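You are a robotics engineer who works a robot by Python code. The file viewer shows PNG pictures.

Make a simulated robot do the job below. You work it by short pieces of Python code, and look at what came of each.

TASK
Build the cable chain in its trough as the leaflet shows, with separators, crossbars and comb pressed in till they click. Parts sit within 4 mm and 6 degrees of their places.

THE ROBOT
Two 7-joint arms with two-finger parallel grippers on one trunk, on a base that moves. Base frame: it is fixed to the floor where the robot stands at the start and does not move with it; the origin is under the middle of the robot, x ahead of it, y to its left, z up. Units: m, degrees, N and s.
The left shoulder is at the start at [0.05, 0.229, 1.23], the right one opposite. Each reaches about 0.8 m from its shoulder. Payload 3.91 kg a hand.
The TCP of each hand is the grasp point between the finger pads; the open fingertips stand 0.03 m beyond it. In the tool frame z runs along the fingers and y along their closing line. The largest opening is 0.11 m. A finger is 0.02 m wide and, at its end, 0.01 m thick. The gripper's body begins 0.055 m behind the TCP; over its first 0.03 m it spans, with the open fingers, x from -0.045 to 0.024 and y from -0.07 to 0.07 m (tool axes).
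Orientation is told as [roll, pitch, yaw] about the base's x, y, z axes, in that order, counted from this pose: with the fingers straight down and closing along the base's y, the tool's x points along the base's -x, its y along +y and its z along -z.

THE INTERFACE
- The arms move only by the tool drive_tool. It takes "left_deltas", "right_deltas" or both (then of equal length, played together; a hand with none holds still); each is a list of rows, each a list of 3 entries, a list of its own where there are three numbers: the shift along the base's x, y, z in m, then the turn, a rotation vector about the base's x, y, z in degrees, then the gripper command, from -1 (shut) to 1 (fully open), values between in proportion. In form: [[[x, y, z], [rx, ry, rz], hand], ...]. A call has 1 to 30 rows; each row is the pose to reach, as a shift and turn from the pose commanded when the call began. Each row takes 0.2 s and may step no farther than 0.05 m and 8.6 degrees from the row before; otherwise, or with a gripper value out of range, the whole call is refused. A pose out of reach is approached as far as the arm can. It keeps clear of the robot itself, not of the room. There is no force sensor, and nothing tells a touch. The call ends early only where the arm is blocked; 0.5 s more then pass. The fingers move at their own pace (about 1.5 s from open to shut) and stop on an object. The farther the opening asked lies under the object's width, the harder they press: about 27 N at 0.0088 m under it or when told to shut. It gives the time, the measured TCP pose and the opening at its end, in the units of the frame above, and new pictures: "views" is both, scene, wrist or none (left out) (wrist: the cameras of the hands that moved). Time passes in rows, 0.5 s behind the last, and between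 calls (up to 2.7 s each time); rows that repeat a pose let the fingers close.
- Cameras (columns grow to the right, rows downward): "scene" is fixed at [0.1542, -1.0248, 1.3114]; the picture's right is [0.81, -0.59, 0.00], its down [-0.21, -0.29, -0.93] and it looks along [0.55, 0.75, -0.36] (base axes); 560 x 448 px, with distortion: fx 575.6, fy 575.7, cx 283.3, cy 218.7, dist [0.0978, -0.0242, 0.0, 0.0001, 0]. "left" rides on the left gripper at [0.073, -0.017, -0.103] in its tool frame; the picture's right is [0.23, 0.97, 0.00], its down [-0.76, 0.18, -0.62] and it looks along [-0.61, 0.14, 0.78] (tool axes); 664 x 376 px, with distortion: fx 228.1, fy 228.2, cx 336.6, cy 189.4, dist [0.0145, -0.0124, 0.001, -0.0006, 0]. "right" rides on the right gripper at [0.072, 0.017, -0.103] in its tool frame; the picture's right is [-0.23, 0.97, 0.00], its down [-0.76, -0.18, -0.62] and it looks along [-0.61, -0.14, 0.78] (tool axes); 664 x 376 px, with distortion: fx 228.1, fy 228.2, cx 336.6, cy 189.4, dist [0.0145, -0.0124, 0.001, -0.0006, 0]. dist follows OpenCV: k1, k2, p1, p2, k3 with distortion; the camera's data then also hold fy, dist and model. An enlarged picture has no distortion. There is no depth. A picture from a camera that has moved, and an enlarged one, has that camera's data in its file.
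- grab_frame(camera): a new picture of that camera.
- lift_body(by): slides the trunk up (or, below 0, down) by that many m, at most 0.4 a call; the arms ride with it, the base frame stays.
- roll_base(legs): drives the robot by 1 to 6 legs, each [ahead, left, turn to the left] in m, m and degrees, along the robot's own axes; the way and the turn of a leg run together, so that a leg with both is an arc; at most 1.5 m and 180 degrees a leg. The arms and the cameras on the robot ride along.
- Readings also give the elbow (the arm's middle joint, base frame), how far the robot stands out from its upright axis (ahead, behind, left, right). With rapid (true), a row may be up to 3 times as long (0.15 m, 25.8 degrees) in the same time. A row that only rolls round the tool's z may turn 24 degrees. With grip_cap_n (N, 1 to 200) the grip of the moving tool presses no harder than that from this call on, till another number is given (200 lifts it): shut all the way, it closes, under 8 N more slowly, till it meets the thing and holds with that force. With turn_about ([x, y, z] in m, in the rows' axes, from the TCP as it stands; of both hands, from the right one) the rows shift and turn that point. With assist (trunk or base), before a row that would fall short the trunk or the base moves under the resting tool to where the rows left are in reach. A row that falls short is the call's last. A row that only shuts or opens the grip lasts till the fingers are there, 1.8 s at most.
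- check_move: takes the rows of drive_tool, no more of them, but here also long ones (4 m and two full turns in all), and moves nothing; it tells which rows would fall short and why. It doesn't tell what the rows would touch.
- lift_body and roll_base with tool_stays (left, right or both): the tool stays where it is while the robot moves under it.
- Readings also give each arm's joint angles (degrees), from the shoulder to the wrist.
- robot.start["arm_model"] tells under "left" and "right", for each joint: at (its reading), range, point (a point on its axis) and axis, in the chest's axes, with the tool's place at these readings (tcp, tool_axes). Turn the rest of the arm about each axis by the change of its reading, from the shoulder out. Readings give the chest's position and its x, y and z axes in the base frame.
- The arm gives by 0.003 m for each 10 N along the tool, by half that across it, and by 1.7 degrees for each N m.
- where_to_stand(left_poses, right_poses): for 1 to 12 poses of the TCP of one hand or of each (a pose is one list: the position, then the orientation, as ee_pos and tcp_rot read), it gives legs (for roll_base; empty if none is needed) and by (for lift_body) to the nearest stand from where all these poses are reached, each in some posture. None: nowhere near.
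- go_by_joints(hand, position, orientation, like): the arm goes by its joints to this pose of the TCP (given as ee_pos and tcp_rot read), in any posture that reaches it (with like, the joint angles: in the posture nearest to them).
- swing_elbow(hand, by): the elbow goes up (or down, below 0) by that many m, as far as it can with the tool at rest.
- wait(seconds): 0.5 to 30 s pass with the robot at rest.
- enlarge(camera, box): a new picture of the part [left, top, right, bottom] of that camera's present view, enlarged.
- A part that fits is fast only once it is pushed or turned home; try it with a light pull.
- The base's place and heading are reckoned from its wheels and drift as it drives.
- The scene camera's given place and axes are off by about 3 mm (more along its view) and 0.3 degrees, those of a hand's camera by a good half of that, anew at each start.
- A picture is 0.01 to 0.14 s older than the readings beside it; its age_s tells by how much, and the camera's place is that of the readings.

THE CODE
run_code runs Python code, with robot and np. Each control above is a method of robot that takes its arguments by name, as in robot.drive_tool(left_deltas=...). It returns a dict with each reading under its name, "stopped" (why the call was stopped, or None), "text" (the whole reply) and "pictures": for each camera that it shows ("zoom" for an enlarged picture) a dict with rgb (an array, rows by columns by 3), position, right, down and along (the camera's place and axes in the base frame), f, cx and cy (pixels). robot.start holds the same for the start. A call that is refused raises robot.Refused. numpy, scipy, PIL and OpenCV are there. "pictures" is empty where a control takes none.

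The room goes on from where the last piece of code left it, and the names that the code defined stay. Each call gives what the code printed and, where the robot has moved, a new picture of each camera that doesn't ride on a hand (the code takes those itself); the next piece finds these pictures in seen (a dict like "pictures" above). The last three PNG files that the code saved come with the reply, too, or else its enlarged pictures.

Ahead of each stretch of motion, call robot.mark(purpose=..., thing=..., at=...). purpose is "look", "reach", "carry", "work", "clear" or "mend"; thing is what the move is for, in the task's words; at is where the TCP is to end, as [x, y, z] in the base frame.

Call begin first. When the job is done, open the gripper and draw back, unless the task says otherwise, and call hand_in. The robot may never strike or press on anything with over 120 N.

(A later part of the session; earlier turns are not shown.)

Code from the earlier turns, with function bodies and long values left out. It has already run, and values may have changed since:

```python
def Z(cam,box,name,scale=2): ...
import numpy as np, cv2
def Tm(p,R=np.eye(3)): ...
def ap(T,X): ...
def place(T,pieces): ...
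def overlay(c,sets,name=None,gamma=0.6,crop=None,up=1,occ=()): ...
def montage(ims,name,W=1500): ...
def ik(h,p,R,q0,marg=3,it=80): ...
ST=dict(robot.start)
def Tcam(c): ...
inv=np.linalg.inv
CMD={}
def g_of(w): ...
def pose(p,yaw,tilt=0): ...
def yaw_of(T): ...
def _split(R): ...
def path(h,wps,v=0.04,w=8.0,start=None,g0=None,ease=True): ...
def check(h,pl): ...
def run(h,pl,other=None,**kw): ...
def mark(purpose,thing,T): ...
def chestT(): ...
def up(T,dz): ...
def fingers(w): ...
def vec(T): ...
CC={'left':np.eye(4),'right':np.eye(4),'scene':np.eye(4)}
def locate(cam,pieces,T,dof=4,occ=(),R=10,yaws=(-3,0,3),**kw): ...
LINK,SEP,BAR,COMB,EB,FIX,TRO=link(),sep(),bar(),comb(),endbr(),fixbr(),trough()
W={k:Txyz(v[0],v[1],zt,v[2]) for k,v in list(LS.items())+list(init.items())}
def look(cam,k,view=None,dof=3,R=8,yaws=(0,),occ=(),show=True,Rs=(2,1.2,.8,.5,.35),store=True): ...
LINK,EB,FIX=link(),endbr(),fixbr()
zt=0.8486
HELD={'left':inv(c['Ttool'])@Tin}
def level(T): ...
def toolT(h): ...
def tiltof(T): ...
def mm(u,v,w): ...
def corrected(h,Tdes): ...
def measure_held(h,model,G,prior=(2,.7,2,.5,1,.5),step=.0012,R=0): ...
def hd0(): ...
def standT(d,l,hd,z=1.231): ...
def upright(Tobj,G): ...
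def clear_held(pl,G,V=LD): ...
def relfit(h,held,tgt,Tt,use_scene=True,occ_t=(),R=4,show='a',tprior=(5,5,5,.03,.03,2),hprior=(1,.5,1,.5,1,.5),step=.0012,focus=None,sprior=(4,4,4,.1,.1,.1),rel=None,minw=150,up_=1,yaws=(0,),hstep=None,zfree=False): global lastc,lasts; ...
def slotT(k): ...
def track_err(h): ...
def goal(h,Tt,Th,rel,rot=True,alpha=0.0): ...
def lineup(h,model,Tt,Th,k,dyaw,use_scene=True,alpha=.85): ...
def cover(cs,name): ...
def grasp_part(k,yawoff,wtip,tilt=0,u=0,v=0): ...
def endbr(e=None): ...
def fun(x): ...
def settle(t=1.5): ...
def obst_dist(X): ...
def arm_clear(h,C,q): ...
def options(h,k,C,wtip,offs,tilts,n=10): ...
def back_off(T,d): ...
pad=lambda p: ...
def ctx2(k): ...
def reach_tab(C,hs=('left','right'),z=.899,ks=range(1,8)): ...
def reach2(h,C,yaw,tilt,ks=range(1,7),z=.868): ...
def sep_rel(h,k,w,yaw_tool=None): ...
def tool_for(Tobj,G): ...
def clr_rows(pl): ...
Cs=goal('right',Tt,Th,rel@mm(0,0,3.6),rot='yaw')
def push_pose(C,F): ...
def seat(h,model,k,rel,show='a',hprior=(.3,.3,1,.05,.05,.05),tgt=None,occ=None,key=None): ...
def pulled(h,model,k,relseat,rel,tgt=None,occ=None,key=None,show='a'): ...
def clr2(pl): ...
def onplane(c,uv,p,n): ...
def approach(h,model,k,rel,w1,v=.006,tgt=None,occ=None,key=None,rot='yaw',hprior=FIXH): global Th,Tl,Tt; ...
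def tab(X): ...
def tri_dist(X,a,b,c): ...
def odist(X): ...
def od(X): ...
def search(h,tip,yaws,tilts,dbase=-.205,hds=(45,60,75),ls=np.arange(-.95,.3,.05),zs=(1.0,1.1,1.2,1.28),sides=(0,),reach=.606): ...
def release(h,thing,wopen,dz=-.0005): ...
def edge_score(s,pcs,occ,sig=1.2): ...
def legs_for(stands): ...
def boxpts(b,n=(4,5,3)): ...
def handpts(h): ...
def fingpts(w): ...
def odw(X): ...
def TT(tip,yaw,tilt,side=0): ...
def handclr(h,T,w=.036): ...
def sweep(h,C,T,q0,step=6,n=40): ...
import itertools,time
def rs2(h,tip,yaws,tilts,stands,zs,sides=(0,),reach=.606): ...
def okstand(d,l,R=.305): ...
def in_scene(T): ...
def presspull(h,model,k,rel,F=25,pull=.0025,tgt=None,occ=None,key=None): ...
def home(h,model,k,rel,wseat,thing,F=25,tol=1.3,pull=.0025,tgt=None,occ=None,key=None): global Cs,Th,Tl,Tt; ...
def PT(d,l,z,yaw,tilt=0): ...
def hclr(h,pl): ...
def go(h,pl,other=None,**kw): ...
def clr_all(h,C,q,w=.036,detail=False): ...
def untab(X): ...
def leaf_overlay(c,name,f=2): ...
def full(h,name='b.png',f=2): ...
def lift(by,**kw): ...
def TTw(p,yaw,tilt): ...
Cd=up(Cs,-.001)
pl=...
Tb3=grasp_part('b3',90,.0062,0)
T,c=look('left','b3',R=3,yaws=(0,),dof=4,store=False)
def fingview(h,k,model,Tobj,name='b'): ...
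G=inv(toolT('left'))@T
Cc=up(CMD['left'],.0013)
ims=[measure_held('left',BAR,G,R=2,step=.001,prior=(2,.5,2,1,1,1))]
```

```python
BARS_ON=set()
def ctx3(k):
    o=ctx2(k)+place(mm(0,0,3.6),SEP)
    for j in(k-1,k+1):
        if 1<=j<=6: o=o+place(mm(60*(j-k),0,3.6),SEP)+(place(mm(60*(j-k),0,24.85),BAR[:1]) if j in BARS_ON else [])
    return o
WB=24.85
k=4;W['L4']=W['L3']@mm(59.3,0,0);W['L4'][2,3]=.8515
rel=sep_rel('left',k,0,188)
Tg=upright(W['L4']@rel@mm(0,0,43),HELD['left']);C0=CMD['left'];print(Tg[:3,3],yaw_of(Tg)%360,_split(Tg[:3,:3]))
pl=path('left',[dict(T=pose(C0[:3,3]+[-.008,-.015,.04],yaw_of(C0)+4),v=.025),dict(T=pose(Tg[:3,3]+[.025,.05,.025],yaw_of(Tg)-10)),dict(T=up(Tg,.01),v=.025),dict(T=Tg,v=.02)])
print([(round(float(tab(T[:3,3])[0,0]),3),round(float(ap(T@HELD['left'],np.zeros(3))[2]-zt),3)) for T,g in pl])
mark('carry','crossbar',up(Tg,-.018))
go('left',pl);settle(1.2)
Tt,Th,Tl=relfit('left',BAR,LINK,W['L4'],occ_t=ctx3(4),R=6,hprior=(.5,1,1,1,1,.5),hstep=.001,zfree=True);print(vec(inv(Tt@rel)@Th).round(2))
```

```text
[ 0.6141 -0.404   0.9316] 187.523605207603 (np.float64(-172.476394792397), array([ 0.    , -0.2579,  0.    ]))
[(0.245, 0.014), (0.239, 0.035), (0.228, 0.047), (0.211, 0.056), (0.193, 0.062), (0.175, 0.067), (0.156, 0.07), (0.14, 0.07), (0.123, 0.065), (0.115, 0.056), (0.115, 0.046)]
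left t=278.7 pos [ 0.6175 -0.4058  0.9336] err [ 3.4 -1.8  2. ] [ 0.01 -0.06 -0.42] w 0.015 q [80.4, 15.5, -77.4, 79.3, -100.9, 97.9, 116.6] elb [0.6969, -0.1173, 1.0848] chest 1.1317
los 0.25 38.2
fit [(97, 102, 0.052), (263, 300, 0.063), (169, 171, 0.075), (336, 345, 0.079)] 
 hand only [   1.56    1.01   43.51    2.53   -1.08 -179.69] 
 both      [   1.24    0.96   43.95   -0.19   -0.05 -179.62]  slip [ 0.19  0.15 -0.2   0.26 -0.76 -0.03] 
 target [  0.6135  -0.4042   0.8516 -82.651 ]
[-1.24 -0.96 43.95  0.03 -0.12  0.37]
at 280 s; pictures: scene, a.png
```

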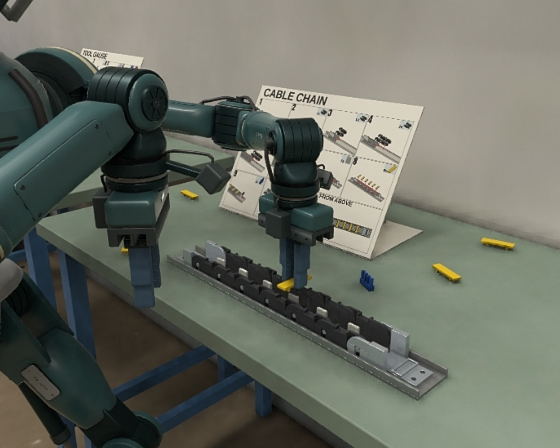

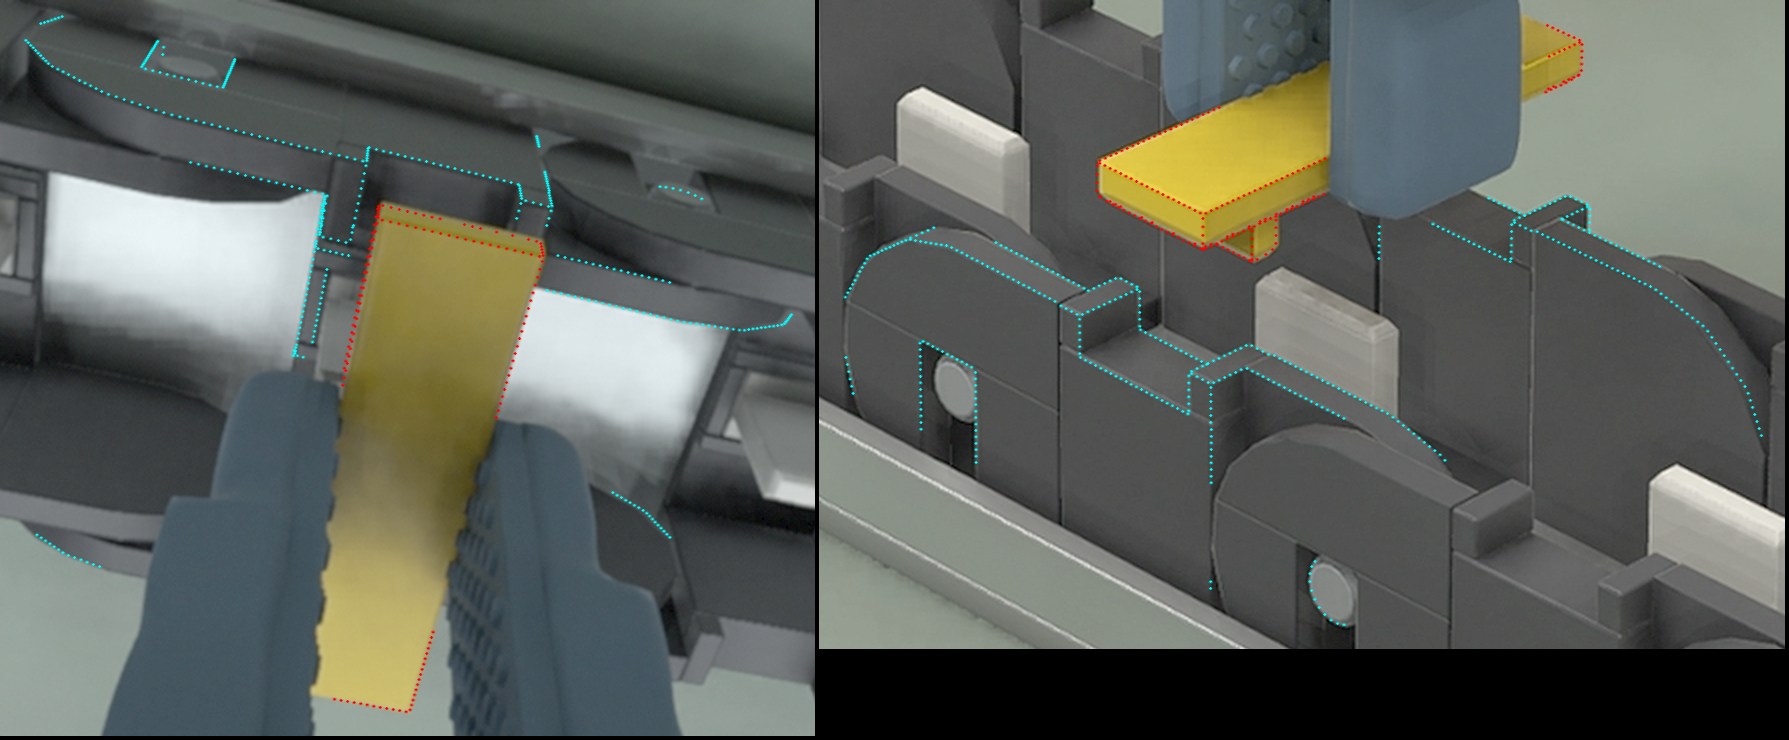

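```python
approach('left',BAR,4,rel,32.3,occ=ctx3(4),v=.005,hprior=(.2,.3,.3,.5,.3,.2))
```

```text
step [ -1.1   1.1 -11.6]
left t=280.7 pos [ 0.6152 -0.4037  0.9215] err [ 2.2 -0.9  1.5] [ 0.12 -0.14 -0.05] w 0.015 q [79.4, 15.7, -78.0, 79.8, -101.6, 96.9, 117.0] elb [0.698, -0.1159, 1.0794] chest 1.1317
los 0.0 36.4
fit [(163, 166, 0.066), (386, 417, 0.067), (207, 210, 0.07), (405, 416, 0.088)] 
 hand only [ -0.07  -0.93  32.93  -0.53  -0.13 179.95] 
 both      [ -0.16  -0.72  32.82  -0.1    0.53 179.88]  slip [-0.04 -0.24 -0.06  0.42  0.02 -0.07] 
 target [  0.6135  -0.4045   0.851  -82.7299]
  REL [ 0.16  0.72 32.82  0.34  0.06 -0.12] tilt [0.02 0.1 ]
at 281 s; pictures: scene, a.png
```

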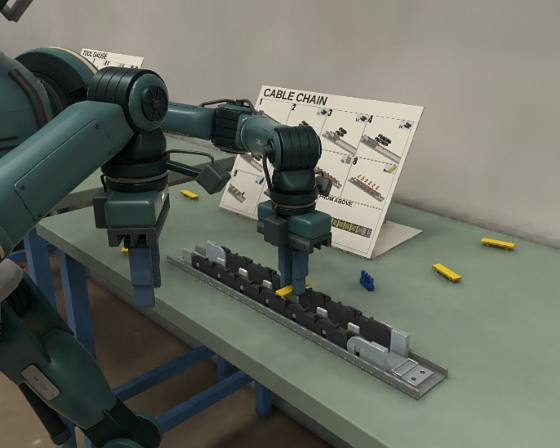

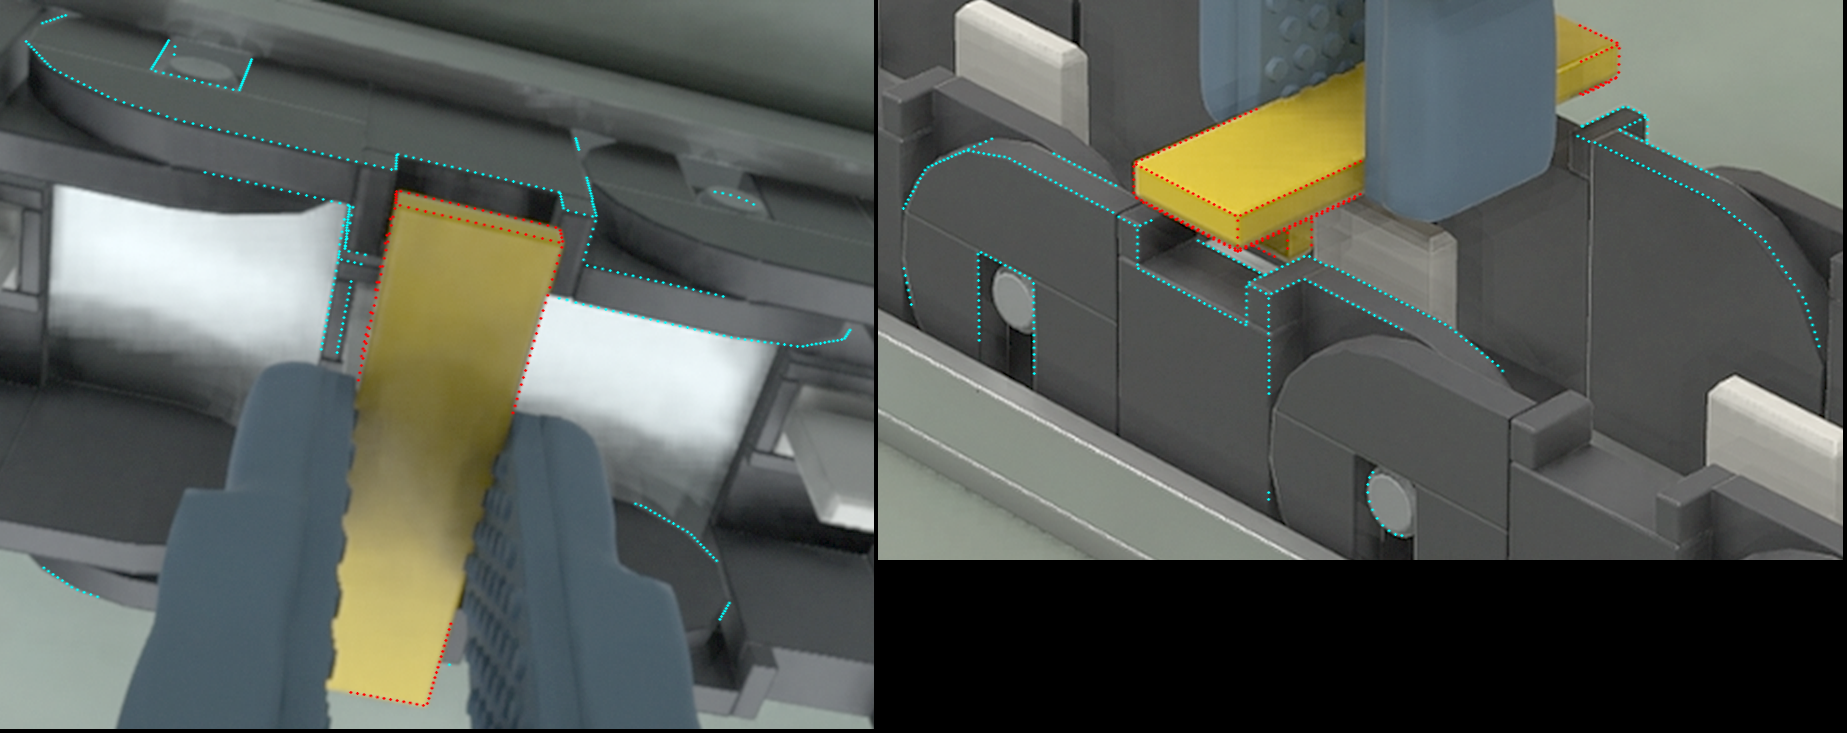

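```python
BP=(.3,.5,1,1,.3,.3)
def enter(h,model,k,rel,wseat,thing,tgt=None,occ=None,key=None,hprior=BP):
    global Tt,Th,Tl,Cs
    HELD[h]=inv(Tl)@Th
    Cs=goal(h,Tt,Th,rel@mm(0,0,wseat),rot='yaw');print('step',((Cs[:3,3]-CMD[h][:3,3])*1000).round(1))
    mark('work',thing,Cs)
    run(h,path(h,[dict(T=up(Cs,-.0015),v=.0025)]))
    Tt,Th,Tl=seat(h,model,k,rel,tgt=tgt,occ=occ,key=key,show='a',hprior=hprior);return vec(inv(Tt@rel)@Th)
r=enter('left',BAR,4,rel,WB,'crossbar',occ=ctx3(4))
```

```text
step [ 0.7 -0.1 -8. ]
left t=282.5 pos [ 0.6161 -0.4053  0.9139] err [ 2.4 -2.4  3.4] [ 0.03 -0.26 -0.17] w 0.015 q [78.7, 15.6, -78.5, 79.4, -102.2, 96.2, 116.7] elb [0.6968, -0.1171, 1.0777] chest 1.1318
los -0.5 50.4
fit [(87, 95, 0.062), (334, 350, 0.07), (81, 83, 0.018), (339, 350, 0.098)] 
 hand only [ -0.    -0.01  25.38  -0.19   0.59 179.98] 
 both      [   0.02   -0.33   25.21    0.11   -0.13 -179.73]  slip [-0.05  0.3  -0.03 -0.23  0.13  0.39] 
 target [  0.6133  -0.4041   0.8525 -82.6167]
  REL [-0.02  0.33 25.21  0.09  0.07  0.27] tilt [0.  0.1]
at 283 s; pictures: scene, a.png
```

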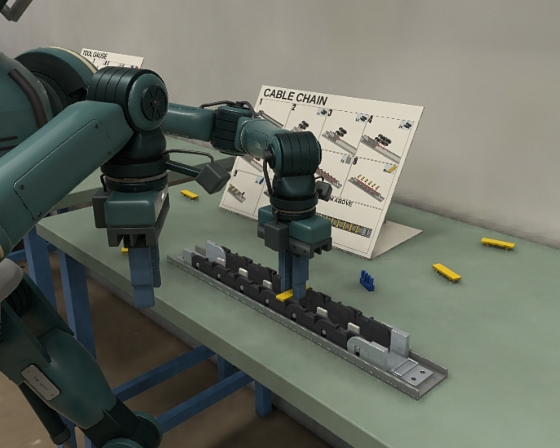

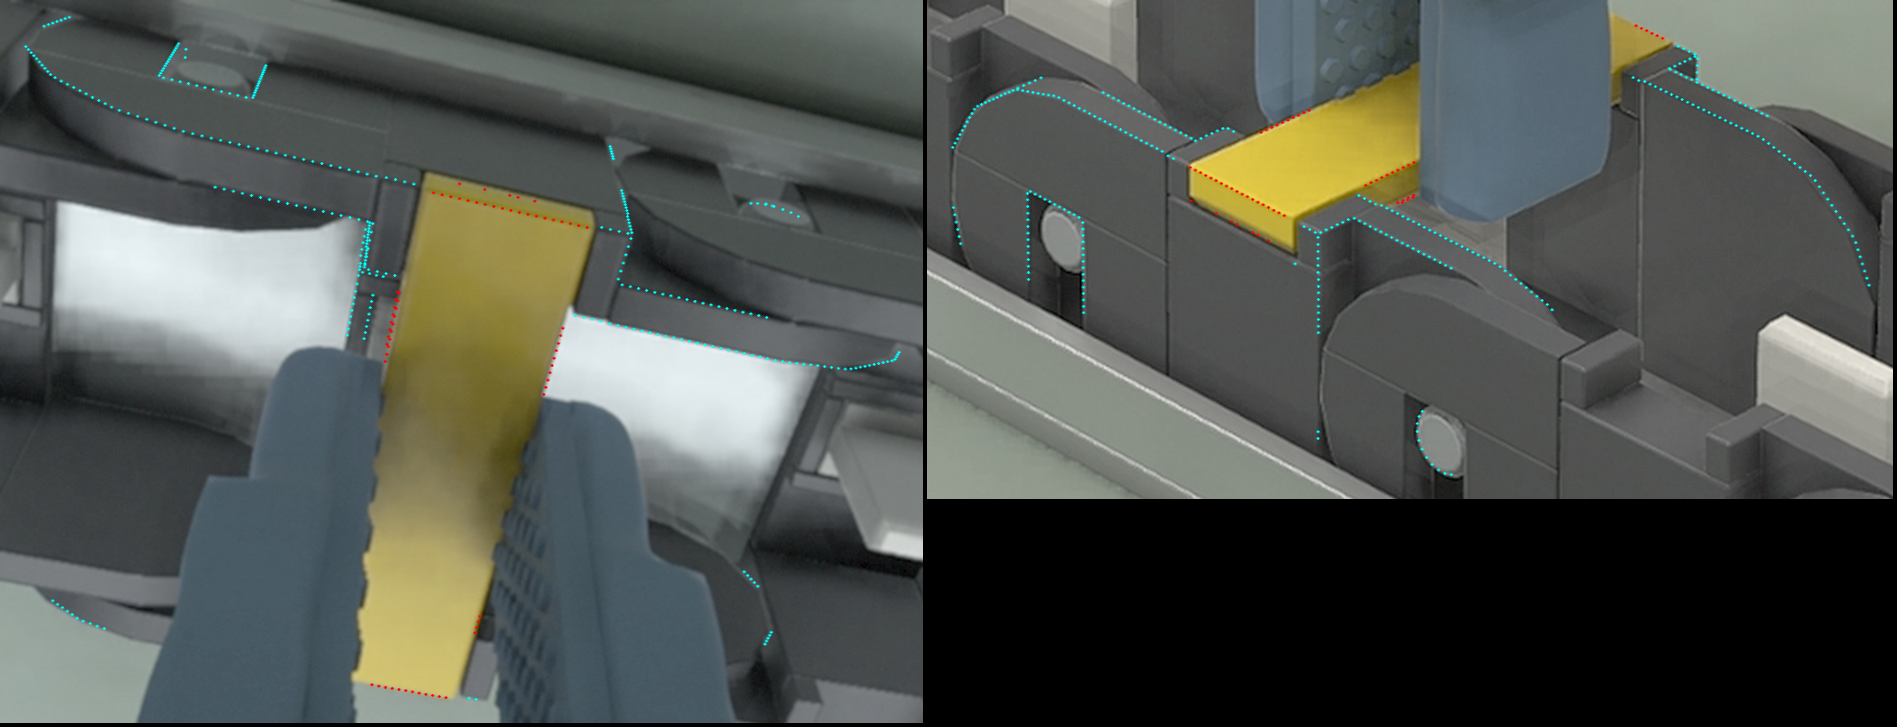

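```python
a=presspull('left',BAR,4,rel,F=28,pull=.0025,occ=ctx3(4))
```

```text
left t=284.8 pos [ 0.6145 -0.4059  0.9159] err [ 0.8 -3.   1.4] [ 0.01 -0.06 -0.17] w 0.015 q [78.9, 15.5, -78.4, 79.2, -102.0, 96.2, 116.6] elb [0.6968, -0.1171, 1.0777] chest 1.1316
los -0.25 47.0
fit [(79, 95, 0.083), (327, 348, 0.073), (79, 80, 0.014), (333, 347, 0.093)] 
 hand only [  0.14   0.2   25.4    0.95  -0.79 179.76] 
 both      [  0.01  -0.32  25.24   0.06  -0.19 179.96]  slip [-0.    0.45 -0.13 -0.    0.    0.04] 
 target [  0.6129  -0.4054   0.8526 -82.7325]
  REL [-0.01  0.32 25.24 -0.12 -0.04 -0.04] link lifted 0.1 [-0.53  0.16]
  link moved in scene frame [-1.44 -2.82  2.  ]
at 285 s; pictures: scene, b.png
```

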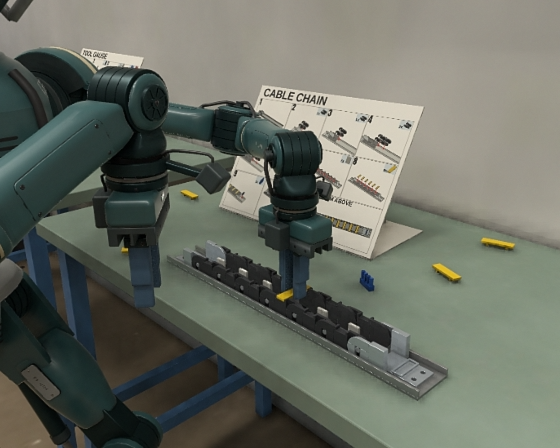

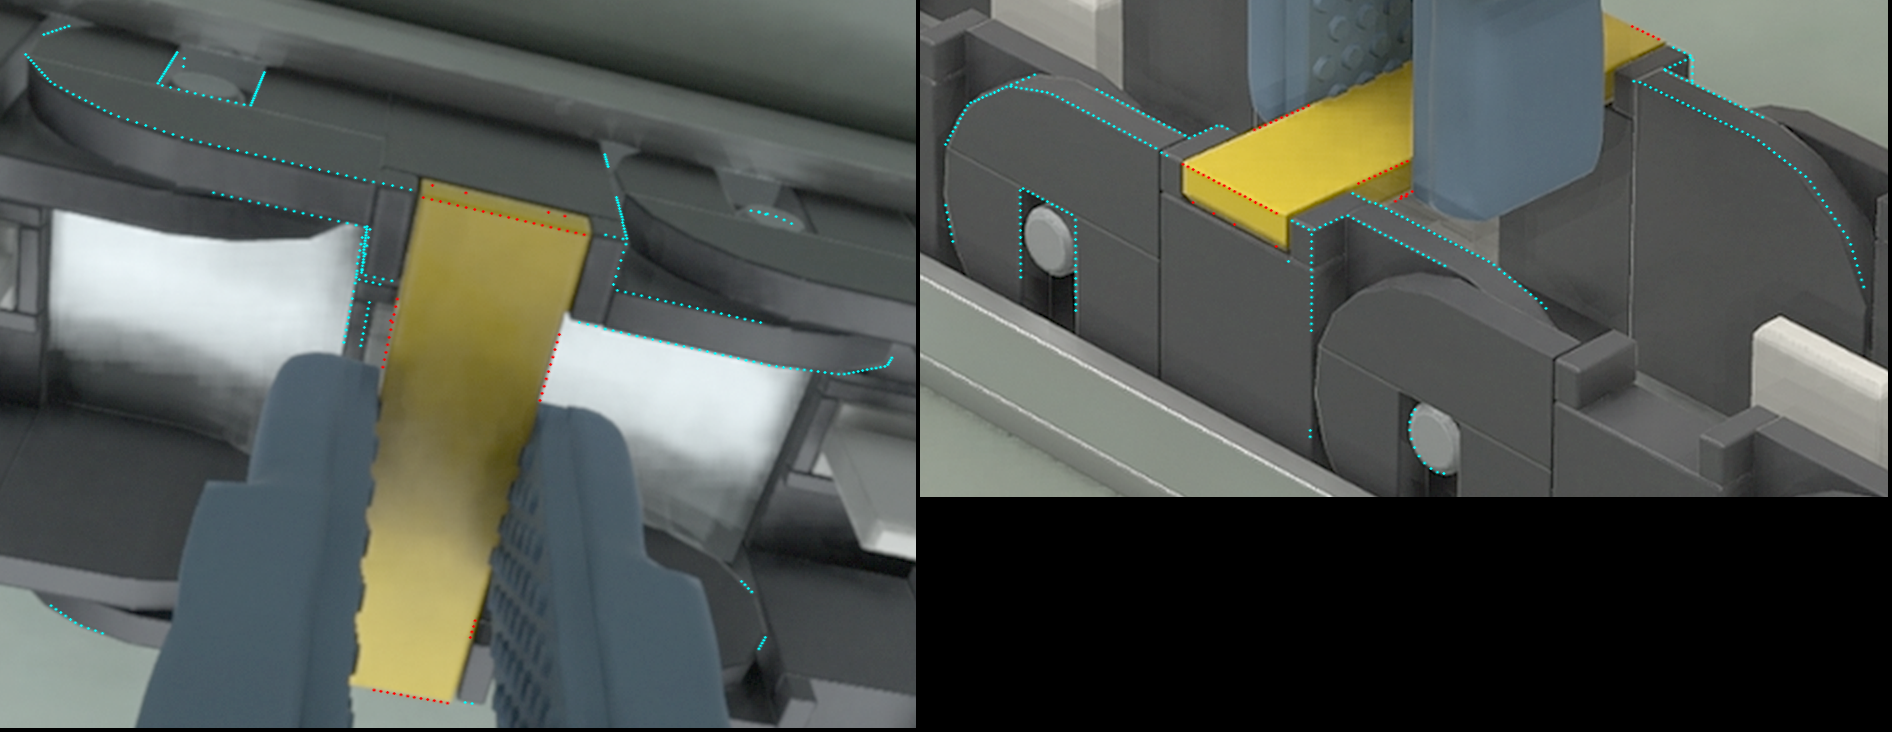

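```python
BARS_ON.add(4)
def in_scene(T):
    X=(lasts['Traw']@CC['scene']@inv(Tcam(lasts))@T@mm(0,-25,25))[:3,3];o=(lasts['Traw']@CC['scene'])[:3,3];d=X-o
    return Tm([0,0,d[2]/np.hypot(d[0],d[1])*.8])
Tb2=grasp_part('b2',90,.007,0);print(yaw_of(Tb2)%360)
Cd=up(Cs,-.0005)
pl=path('left',[dict(T=up(Cd,.025),v=.015),dict(T=PT(.19,-.29,.96,152),g=g_of(.034)),dict(T=PT(.26,-.07,.955,115)),dict(T=up(Tb2,.022),v=.035)],start=Cd,g0=g_of(.028))
print(len(pl),check('left',pl),hclr('left',pl))
release('left','crossbar',.028)
mark('reach','crossbar',Tb2);go('left',pl);settle(1.2)
ims=[];T,c=look('left','b2',R=6,yaws=(-3,0,3),dof=4);montage(ims,'a')
print('bar in tool',vec(inv(toolT('left'))@W['b2'])[:3],clr_all('left',chestT(),ST['left_joint angles'],detail=True))
c=Z('scene',[170,220,460,410],'b',1)
```

```text
92.92616686475463
20 every row is in reach 0.048
left t=285.6 pos [ 0.6153 -0.405   0.914 ] err [ 1.6 -2.1  2.5] [-0.08 -0.17 -0.17] w 0.0278 q [78.7, 15.5, -78.5, 79.2, -102.3, 96.0, 116.6] elb [0.6991, -0.1136, 1.0789] chest 1.1317
left t=290.1 pos [0.743  0.1855 0.91  ] err [ 1.  -2.3  2.4] [ 0.19  0.11 -0.03] w 0.0338 q [73.7, 129.9, -90.5, 123.8, -88.5, 73.4, -46.0] elb [0.5156, 0.3589, 1.1856] chest 1.1341
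b2 [0.7409 0.1901 0.8486 2.8962] moved [-1.2  2.4  0. ] [ 0.    0.   -0.03] [(275, 275, 0.037)]
bar in tool [-3.3269 -0.8756 61.4229] {'hand_leaf': 0.047, 'hand_wall': 0.283, 'hand_tab': 0.117, 'arm_leaf': 0.1, 'arm_wall': 0.299, 'arm_tab': 0.161, 'fing': 0.092}
at 291 s; pictures: scene, a.png, b.png
```

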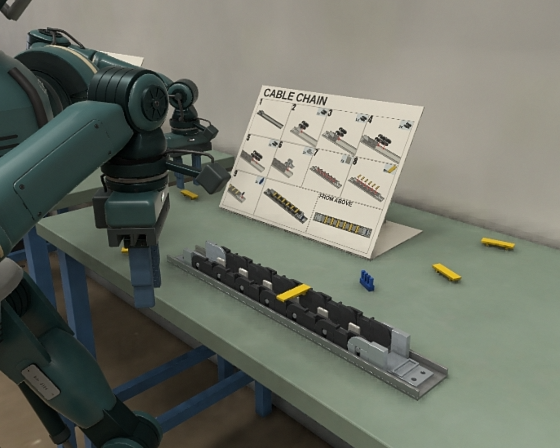

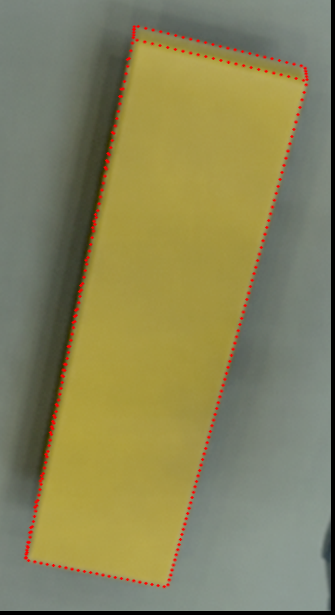

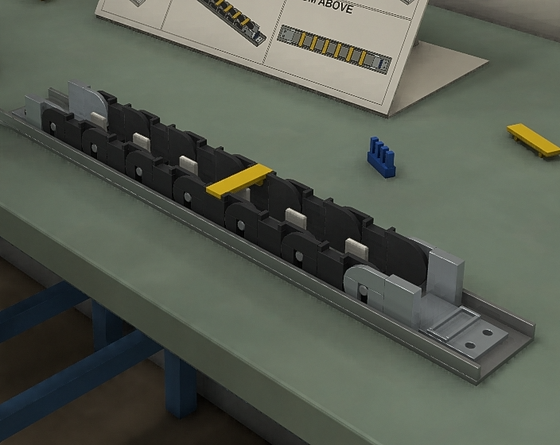

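```python
def pickbar(h,k,yawoff,tilt=0,wtip=.0069,v=0,wopen=.028):
    global ims
    Tg_=grasp_part(k,yawoff,wtip,tilt,v=v);Cc=corrected(h,Tg_);want=inv(Tg_)@level(W[k])
    mark('reach','crossbar',Cc);go(h,path(h,[dict(T=Cc,g=g_of(wopen),v=.012)]));settle(.5)
    ims=[];T,c=look(h,k,R=3,yaws=(0,),dof=4,store=False);G=inv(toolT(h))@T;e=(toolT(h)[:3,:3]@(G[:3,3]-want[:3,3]))*1000;print('bar in tool',vec(G)[:3],'off',e)
    pl=[]
    if abs(e[2])>.8:
        Cc=up(Cc,e[2]/1000);G[:3,3]-=Cc[:3,:3].T@[0,0,e[2]/1000];pl=[(Cc,g_of(wopen))]*2
    run(h,pl+[(Cc,-1)])
    ims.append(measure_held(h,BAR,G,R=2,step=.001,prior=(2,1,2,1,1,1)));print('held',vec(HELD[h])[:3],'tilt',tiltof(toolT(h)@HELD[h]));montage(ims,'a')
pickbar('left','b2',90)
```

```text
left t=292.2 pos [0.7454 0.189  0.8847] err [ 2.7 -2.1  1.6] [0.29 0.21 0.07] w 0.0274 q [73.0, 128.3, -95.0, 122.4, -90.9, 69.0, -45.8] elb [0.5224, 0.3569, 1.1862] chest 1.1341
b2 [0.7421 0.1884 0.8492 2.8691] moved [ 1.2 -1.7  0.5] [ 0.    0.   -0.03] [(247, 248, 0.06)]
bar in tool [ 0.3022  0.9771 36.4899] off [-0.9607 -0.3534  0.408 ]
left t=293.6 pos [0.7453 0.1889 0.885 ] err [ 2.6 -2.2  1.9] [0.29 0.21 0.07] w 0.0149 q [73.0, 128.4, -95.0, 122.4, -90.9, 69.1, -45.8] elb [0.5212, 0.3592, 1.184] chest 1.1341
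held [ 0.63  0.19 -0.53  0.02  1.16 -0.02] [(109, 110, 0.049)]
held [ 0.1135  0.3498 37.025 ] tilt [0.02 1.16]
at 294 s; pictures: scene, a.png
```

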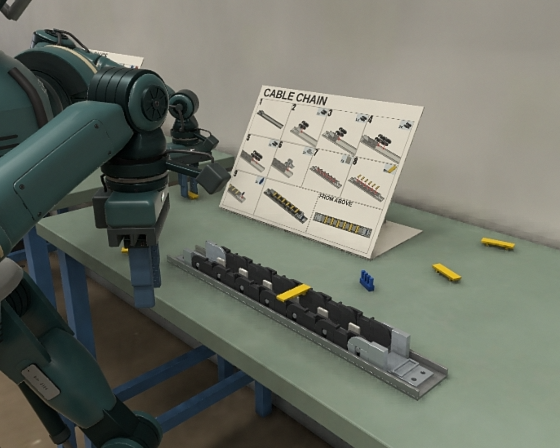

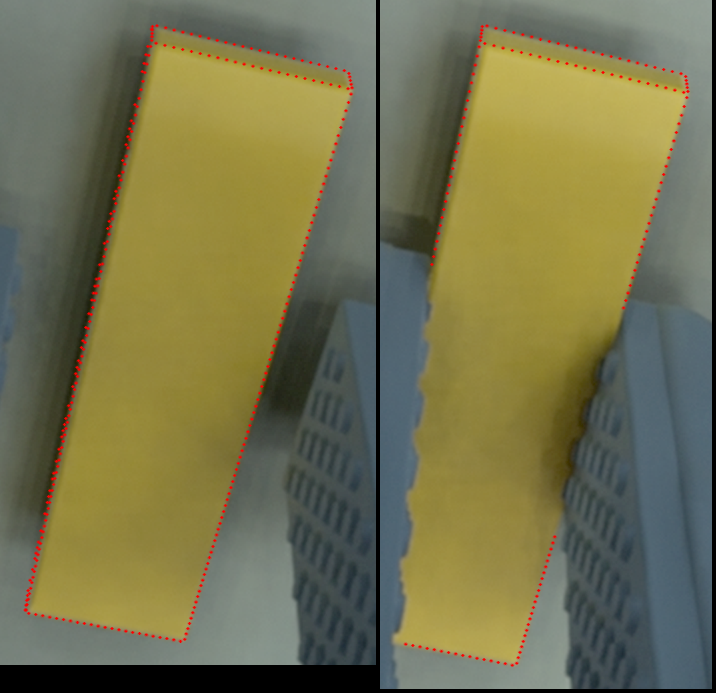

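```python
def squared(h):
    """the pads square the part up about its own long axis"""
    H=HELD[h].copy();x=H[:3,0].copy();x=np.array([0,np.sign(x[1]),0.]);z=H[:3,2].copy();z[1]=0;z/=np.linalg.norm(z);H[:3,:3]=np.c_[x,np.cross(z,x),z];HELD[h]=H
squared('left')
Cn=chestT()
reach2('left',Cn,187.5,-42,range(1,4),z=.885);reach2('left',Cn,7.5,-42,range(1,4),z=.885);reach2('left',Cn,187.5,30,range(1,4),z=.885);reach2('left',Cn,187.5,0,range(1,4),z=.885)
options('left','b1',Cn,.008,(90,),(25,30,35));options('left','b1',Cn,.03,(90,),(25,30,35))
CR=standT(-.21,-.225,35,1.233)
options('right','b1',CR,.008,(90,270),(0,17,-17));options('right','b4',CR,.007,(90,270),(0,15,-15));options('right','b5',CR,.007,(90,270),(0,15,-15));options('right','cb',CR,.014,(0,90,180,270),(0,))
```

```text
left 187.5 -42 1:4 j2[14,14] j6[110,111] j7[165,166] | 2:5 j2[-16,11] j6[63,111] j7[155,159] | 3:4 j2[-20,6] j6[64,111] j7[145,151]
left 7.5 -42 1:8 j2[33,55] j6[63,111] j7[-92,-72] | 2:4 j2[44,45] j6[76,80] j7[-84,-82] | 3:8 j2[17,33] j6[62,111] j7[-116,-79]
left 187.5 30 1:5 j2[35,143] j6[46,112] j7[80,112] | 2:7 j2[30,44] j6[51,87] j7[82,109] | 3:6 j2[29,33] j6[65,94] j7[93,106]
left 187.5 0 1:5 j2[23,43] j6[44,112] j7[128,135] | 2:5 j2[14,30] j6[44,112] j7[119,130] | 3:8 j2[17,26] j6[60,111] j7[119,125]
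b1 90 25 -
b1 90 30 -
b1 90 35 yaw 154 leaf [0.091 0.131] wall 0.271  j7[59,89] elbz[0.98,1.28] j4 137;
b1 90 25 -
b1 90 30 -
b1 90 35 yaw 154 leaf [0.091 0.141] wall 0.274  j7[53,93] elbz[0.97,1.31] j4 139;
b1 90 0 yaw 154 leaf [0.144 0.155] wall 0.330  j7[159,169] elbz[1.07,1.16] j4 122;
b1 90 17 yaw 154 leaf [0.150 0.168] wall 0.318  j7[133,167] elbz[0.98,1.30] j4 123;
b1 90 -17 -
b1 270 0 yaw 334 leaf [0.149 0.178] wall 0.328  j7[-25,-5] elbz[1.04,1.21] j4 122;
b1 270 17 yaw 334 leaf [0.153 0.245] wall 0.372  j7[-10,7] elbz[1.08,1.28] j4 117;
b1 270 -17 yaw 334 leaf [0.149 0.169] wall 0.320  j7[-42,-23] elbz[1.01,1.18] j4 123;
b4 90 0 yaw 76 leaf [0.078 0.078] wall 0.187  j7[128,128] elbz[1.22,1.23] j4 76;
b4 90 15 yaw 76 leaf [0.103 0.103] wall 0.195  j7[86,111] elbz[1.06,1.29] j4 73;
b4 90 -15 -
b4 270 0 yaw 256 leaf [0.027 0.027] wall 0.187  j7[-72,-72] elbz[1.31,1.31] j4 76; j7[-52,-51] elbz[1.22,1.24] j4 76;
b4 270 15 yaw 256 leaf [0.000 0.000] wall 0.173  j7[-40,-40] elbz[1.21,1.22] j4 75;
b4 270 -15 yaw 256 leaf [0.066 0.066] wall 0.199  j7[-76,-66] elbz[1.19,1.26] j4 73;
b5 90 0 -
b5 90 15 -
b5 90 -15 -
b5 270 0 -
b5 270 15 -
b5 270 -15 -
cb 0 0 yaw 343 leaf [0.071 0.071] wall 0.324  j7[-129,-108] elbz[1.04,1.35] j4 114; j7[169,169] elbz[1.38,1.38] j4 114;
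cb 90 0 yaw 73 leaf [0.074 0.075] wall 0.317  j7[96,161] elbz[1.05,1.38] j4 114;
cb 180 0 yaw 163 leaf [0.079 0.079] wall 0.277  j7[51,71] elbz[1.04,1.27] j4 114;
cb 270 0 yaw 253 leaf [0.074 0.074] wall 0.313  j7[-40,-17] elbz[1.03,1.34] j4 114;
at 294 s; pictures: none, as the robot has not moved
```

```python
Q0={'right':[[20,80,-40,90,-90,70,-60],[10,120,-80,125,-70,35,-100],[40,60,-30,40,-100,90,30]]}
def feas(h,C,T,marg=5):
    Ci=inv(C);p=ap(Ci,T[:3,3]);R=Ci[:3,:3]@T[:3,:3]
    for q0 in Q0[h]:
        for j7 in(-120,0,120):
            q,e=ik(h,p,R,q0[:6]+[j7],marg=marg,it=50)
            if e<5e-4: return q
    return None
def Tlink(k,yaw,tilt,z=.885): p=slotT(k)[:3,3].copy();p[2]=z;return TTw(p,yaw,tilt)
pc=ap(W['EB'],np.array([.026,0,.017]))
t0=time.time()
for z in(1.13,):
  for hd in(35,45,55):
    for l in(-.2,-.27,-.34,-.41):
        C=standT(-.21,l,hd,z);s=[]
        for nm,Ts_ in [('b5',[grasp_part('b5',90,.03,-t) for t in(0,)]),('b5t',[grasp_part('b5',90,.03,-17)]),('b1',[grasp_part('b1',270,.008,-17)]),('L3',[Tlink(3,7.6,-17)]),('L5',[Tlink(5,7.6,-17)]),('L6',[Tlink(6,7.6,-17)]),('L5v',[Tlink(5,7.6,0)]),('L6v',[Tlink(6,7.6,0)]),('EBv',[TTw(pc,7.6,0)]),('EB',[TTw(pc,7.6,-17)])]:
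            q=feas('right',C,Ts_[0]);s.append(nm+(':-' if q is None else ':%d/%d'%(q[1],q[3])))
        print(z,hd,l,' '.join(s))
print(time.time()-t0,yaw_of(grasp_part('b5',90,.03,0))%360)
```

```text
1.13 35 -0.2 b5:- b5t:- b1:37/135 L3:- L5:141/131 L6:140/122 L5v:- L6v:- EBv:142/113 EB:135/105
1.13 35 -0.27 b5:- b5t:- b1:24/123 L3:- L5:- L6:140/133 L5v:- L6v:- EBv:- EB:138/119
1.13 35 -0.34 b5:- b5t:43/21 b1:13/108 L3:- L5:- L6:- L5v:- L6v:- EBv:- EB:138/129
1.13 35 -0.41 b5:- b5t:35/16 b1:2/92 L3:56/136 L5:- L6:- L5v:- L6v:- EBv:- EB:135/138
1.13 45 -0.2 b5:- b5t:66/14 b1:- L3:- L5:- L6:142/120 L5v:- L6v:139/127 EBv:141/108 EB:137/102
1.13 45 -0.27 b5:- b5t:68/35 b1:36/131 L3:- L5:- L6:- L5v:- L6v:- EBv:142/123 EB:141/116
1.13 45 -0.34 b5:62/22 b5t:64/42 b1:25/118 L3:- L5:- L6:- L5v:- L6v:- EBv:142/136 EB:142/128
1.13 45 -0.41 b5:59/31 b5t:58/42 b1:14/102 L3:- L5:- L6:- L5v:- L6v:- EBv:- EB:-
1.13 55 -0.2 b5:- b5t:95/24 b1:- L3:- L5:141/127 L6:141/115 L5v:140/134 L6v:133/122 EBv:110/101 EB:140/95
1.13 55 -0.27 b5:- b5t:95/42 b1:- L3:- L5:- L6:142/128 L5v:- L6v:141/136 EBv:129/117 EB:140/111
1.13 55 -0.34 b5:79/33 b5t:83/50 b1:37/126 L3:- L5:- L6:- L5v:- L6v:- EBv:137/132 EB:141/125
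1.13 55 -0.41 b5:77/42 b5t:76/53 b1:27/112 L3:- L5:- L6:- L5v:- L6v:- EBv:- EB:142/136
23.76530694961548 111.84936494230743
at 294 s; pictures: none, as the robot has not moved
```

```python
t0=time.time()
for z in(1.21,):
  for hd in(40,50,60):
    for l in(-.2,-.25,-.3,-.35):
        C=standT(-.205,l,hd,z);s=[]
        for nm,T_ in [('b5t17',grasp_part('b5',270,.007,17)),('b5t27',grasp_part('b5',270,.007,27)),('L3',Tlink(3,7.6,-17)),('L5',Tlink(5,187.6,17)),('L5_27',Tlink(5,187.6,27)),('L6',Tlink(6,187.6,17)),('L6_27',Tlink(6,187.6,27)),('EB',TTw(pc,187.6,15))]:
            q=feas('right',C,T_,marg=4);s.append(nm+(':-' if q is None else ':%d/%d'%(q[1],q[3]))+('(%.3f)'%min(clr_all('right',C,q)) if q is not None and nm[:2]=='b5' else ''))
        print(z,hd,l,' '.join(s))
print(time.time()-t0)
```

```text
1.21 40 -0.2 b5t17:- b5t27:- L3:- L5:129/127 L5_27:124/121 L6:129/118 L6_27:124/112 EB:123/101
1.21 40 -0.25 b5t17:- b5t27:54/23(-0.006) L3:- L5:128/134 L5_27:123/127 L6:129/126 L6_27:125/120 EB:125/111
1.21 40 -0.3 b5t17:51/19(0.026) b5t27:52/29(0.005) L3:- L5:124/139 L5_27:119/131 L6:128/133 L6_27:123/126 EB:126/120
1.21 40 -0.35 b5t17:49/24(0.027) b5t27:48/29(0.011) L3:- L5:- L5_27:112/134 L6:125/138 L6_27:120/131 EB:126/127
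1.21 50 -0.2 b5t17:- b5t27:72/27(-0.015) L3:- L5:131/125 L5_27:127/119 L6:131/115 L6_27:125/109 EB:127/96
1.21 50 -0.25 b5t17:71/26(0.020) b5t27:72/37(0.001) L3:- L5:131/133 L5_27:127/126 L6:131/124 L6_27:126/118 EB:128/107
1.21 50 -0.3 b5t17:71/36(0.027) b5t27:70/42(0.010) L3:- L5:130/139 L5_27:126/132 L6:131/131 L6_27:127/125 EB:129/116
1.21 50 -0.35 b5t17:68/40(0.027) b5t27:66/45(0.017) L3:- L5:- L5_27:123/136 L6:130/138 L6_27:126/131 EB:128/125
1.21 60 -0.2 b5t17:- b5t27:86/29(-0.022) L3:131/139 L5:139/121 L5_27:131/115 L6:141/109 L6_27:131/104 EB:-
1.21 60 -0.25 b5t17:87/30(0.013) b5t27:89/41(-0.007) L3:- L5:136/129 L5_27:130/123 L6:139/119 L6_27:131/113 EB:142/100
1.21 60 -0.3 b5t17:88/41(0.027) b5t27:88/48(0.005) L3:- L5:132/136 L5_27:128/130 L6:137/127 L6_27:130/122 EB:140/111
1.21 60 -0.35 b5t17:87/47(0.027) b5t27:85/51(0.014) L3:- L5:- L5_27:127/136 L6:133/135 L6_27:129/129 EB:137/120
6.876067399978638
at 294 s; pictures: none, as the robot has not moved
```

```python
k=2;W['L2'][2,3]=.8515
rel=sep_rel('left',k,0,188)
Tg=upright(W['L2']@rel@mm(0,0,43),HELD['left']);C0=CMD['left'];print(Tg[:3,3],yaw_of(Tg)%360,_split(Tg[:3,:3]))
pl=path('left',[dict(T=PT(.305,.07,.92,88),v=.025),dict(T=PT(.255,-.07,.95,120)),dict(T=PT(.18,-.26,.96,160)),dict(T=up(Tg,.012),v=.025),dict(T=Tg,v=.02)])
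print(hclr('left',pl),[(round(float(tab(T[:3,3])[0,0]),3),round(float(ap(T@HELD['left'],np.zeros(3))[2]-zt),3)) for T,g in pl])
mark('carry','crossbar',up(Tg,-.018))
go('left',pl);settle(1.3)
Tt,Th,Tl=relfit('left',BAR,LINK,W['L2'],occ_t=ctx3(2),R=6,hprior=(.5,1,1,1,1,.5),hstep=.001,zfree=True);print(vec(inv(Tt@rel)@Th).round(2))
```

```text
[ 0.5972 -0.2841  0.9315] 187.71588965808164 (np.float64(-172.28411034191836), array([0.    , 0.1362, 0.    ]))
0.046 [(0.317, 0.012), (0.307, 0.031), (0.297, 0.042), (0.285, 0.051), (0.275, 0.057), (0.264, 0.062), (0.251, 0.065), (0.237, 0.068), (0.224, 0.071), (0.209, 0.072), (0.195, 0.074), (0.18, 0.074), (0.165, 0.074), (0.147, 0.072), (0.13, 0.068), (0.119, 0.064), (0.115, 0.057), (0.115, 0.046)]
left t=297.6 pos [ 0.5977 -0.2873  0.9327] err [ 0.5 -3.2  1.2] [-0.    0.04 -0.22] w 0.0149 q [76.9, 34.0, -76.2, 111.0, -97.9, 99.9, 130.0] elb [0.7421, -0.0263, 1.0747] chest 1.1302
los 0.5 39.9
fit [(105, 107, 0.045), (264, 307, 0.078), (165, 168, 0.073), (343, 363, 0.097)] 
 hand only [  1.04  -0.7   43.84  -1.27   0.55 179.56] 
 both      [  0.7   -0.39  44.29   1.37  -0.37 179.56]  slip [ 0.47 -0.26  0.41 -0.17 -0.82 -0.08] 
 target [  0.5976  -0.2859   0.8527 -82.1617]
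[-0.7   0.39 44.29 -0.24 -0.88 -0.43]
at 299 s; pictures: scene, a.png
```

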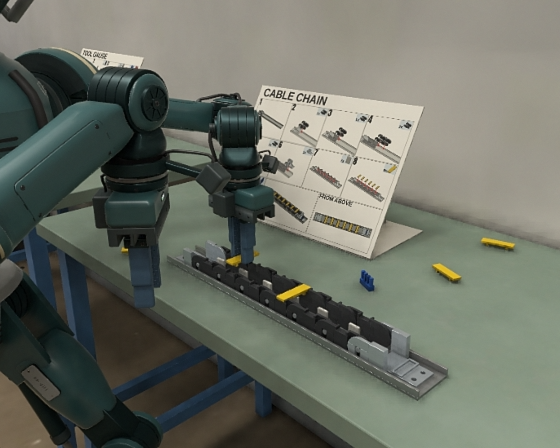

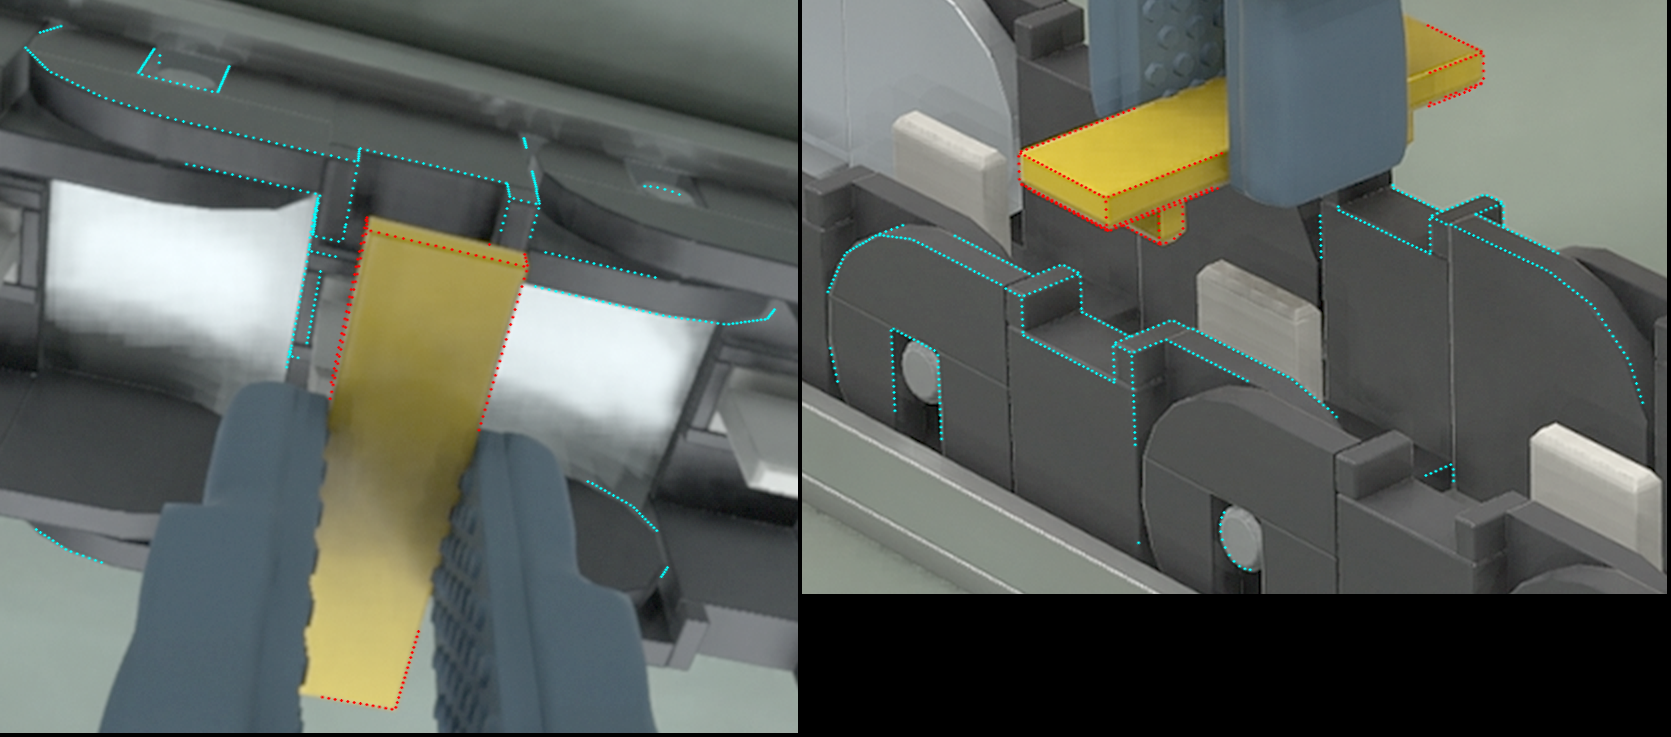

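```python
def finishbar(h,k,pull=.003):
    approach(h,BAR,k,rel,32.3,occ=ctx3(k),v=.005,hprior=(.2,.3,.3,.5,.3,.2));r=vec(inv(Tt@rel)@Th)
    if not(abs(r[0])<1.1 and abs(r[1])<1.4 and 31<r[2]<35 and abs(r[5])<1): print('CHECK');return
    r=enter(h,BAR,k,rel,WB,'crossbar',occ=ctx3(k))
    if r[2]>26.2: print('NOT ENTERED');return
    presspull(h,BAR,k,rel,F=28,pull=pull,occ=ctx3(k))
finishbar('left',2)
```

```text
step [  0.3   0.8 -12. ]
left t=299.8 pos [ 0.6    -0.2861  0.922 ] err [ 2.5 -2.7  2.5] [ 0.01 -0.06 -0.25] w 0.0149 q [75.8, 34.3, -76.9, 111.0, -99.3, 98.7, 130.1] elb [0.7397, -0.0233, 1.0707] chest 1.1302
los -0.75 42.9
fit [(146, 150, 0.072), (353, 390, 0.096), (245, 251, 0.07), (411, 428, 0.102)] 
 hand only [   0.09    0.78   33.04   -0.85    0.01 -179.93] 
 both      [  -0.02    0.6    32.47   -1.28    0.4  -179.93]  slip [-0.04  0.01 -0.03 -0.02  0.04  0.01] 
 target [  0.5976  -0.2858   0.8523 -82.2088]
  REL [ 0.02 -0.6  32.47 -0.25 -0.81  0.07] tilt [0.08 0.03]
step [-0.6 -0.1 -7.6]
left t=301.7 pos [ 0.5989 -0.2853  0.9145] err [ 1.9 -1.8  4.1] [-0.22  0.11 -0.28] w 0.0149 q [74.9, 34.5, -77.4, 111.1, -100.4, 97.9, 130.0] elb [0.7386, -0.0214, 1.0648] chest 1.1303
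los 0.5 44.2
fit [(92, 94, 0.026), (326, 349, 0.07), (86, 87, 0.03), (366, 385, 0.09)] 
 hand only [  -0.04   -0.3    24.97   -0.66   -0.55 -179.78] 
 both      [  -0.19   -0.04   25.31   -0.58    0.24 -179.82]  slip [-0.03  0.14 -0.18  0.29  0.19  0.09] 
 target [  0.598   -0.2864   0.8519 -82.2055]
  REL [ 0.19  0.04 25.31 -0.15 -0.37  0.18] tilt [0.07 0.04]
left t=303.8 pos [ 0.598  -0.2859  0.9165] err [ 1.  -2.4  1.6] [-0.2   0.01 -0.28] w 0.0149 q [75.2, 34.4, -77.1, 111.3, -100.0, 98.3, 130.2] elb [0.7395, -0.0233, 1.0681] chest 1.1301
los -0.75 49.4
fit [(89, 93, 0.038), (323, 351, 0.063), (83, 85, 0.024), (346, 361, 0.099)] 
 hand only [  -0.06    0.27   25.7    -0.43    0.66 -179.78] 
 both      [  -0.17   -0.04   25.08   -0.65    0.3  -179.89]  slip [ 0.03  0.03 -0.08  0.05  0.01  0.01] 
 target [  0.5968  -0.2863   0.8553 -82.1821]
  REL [ 0.17  0.04 25.08 -0.19 -0.41  0.11] link lifted 3.3 [0.16 0.24]
  link moved in scene frame [0.   0.   2.03]
at 304 s; pictures: scene, a.png, b.png
```

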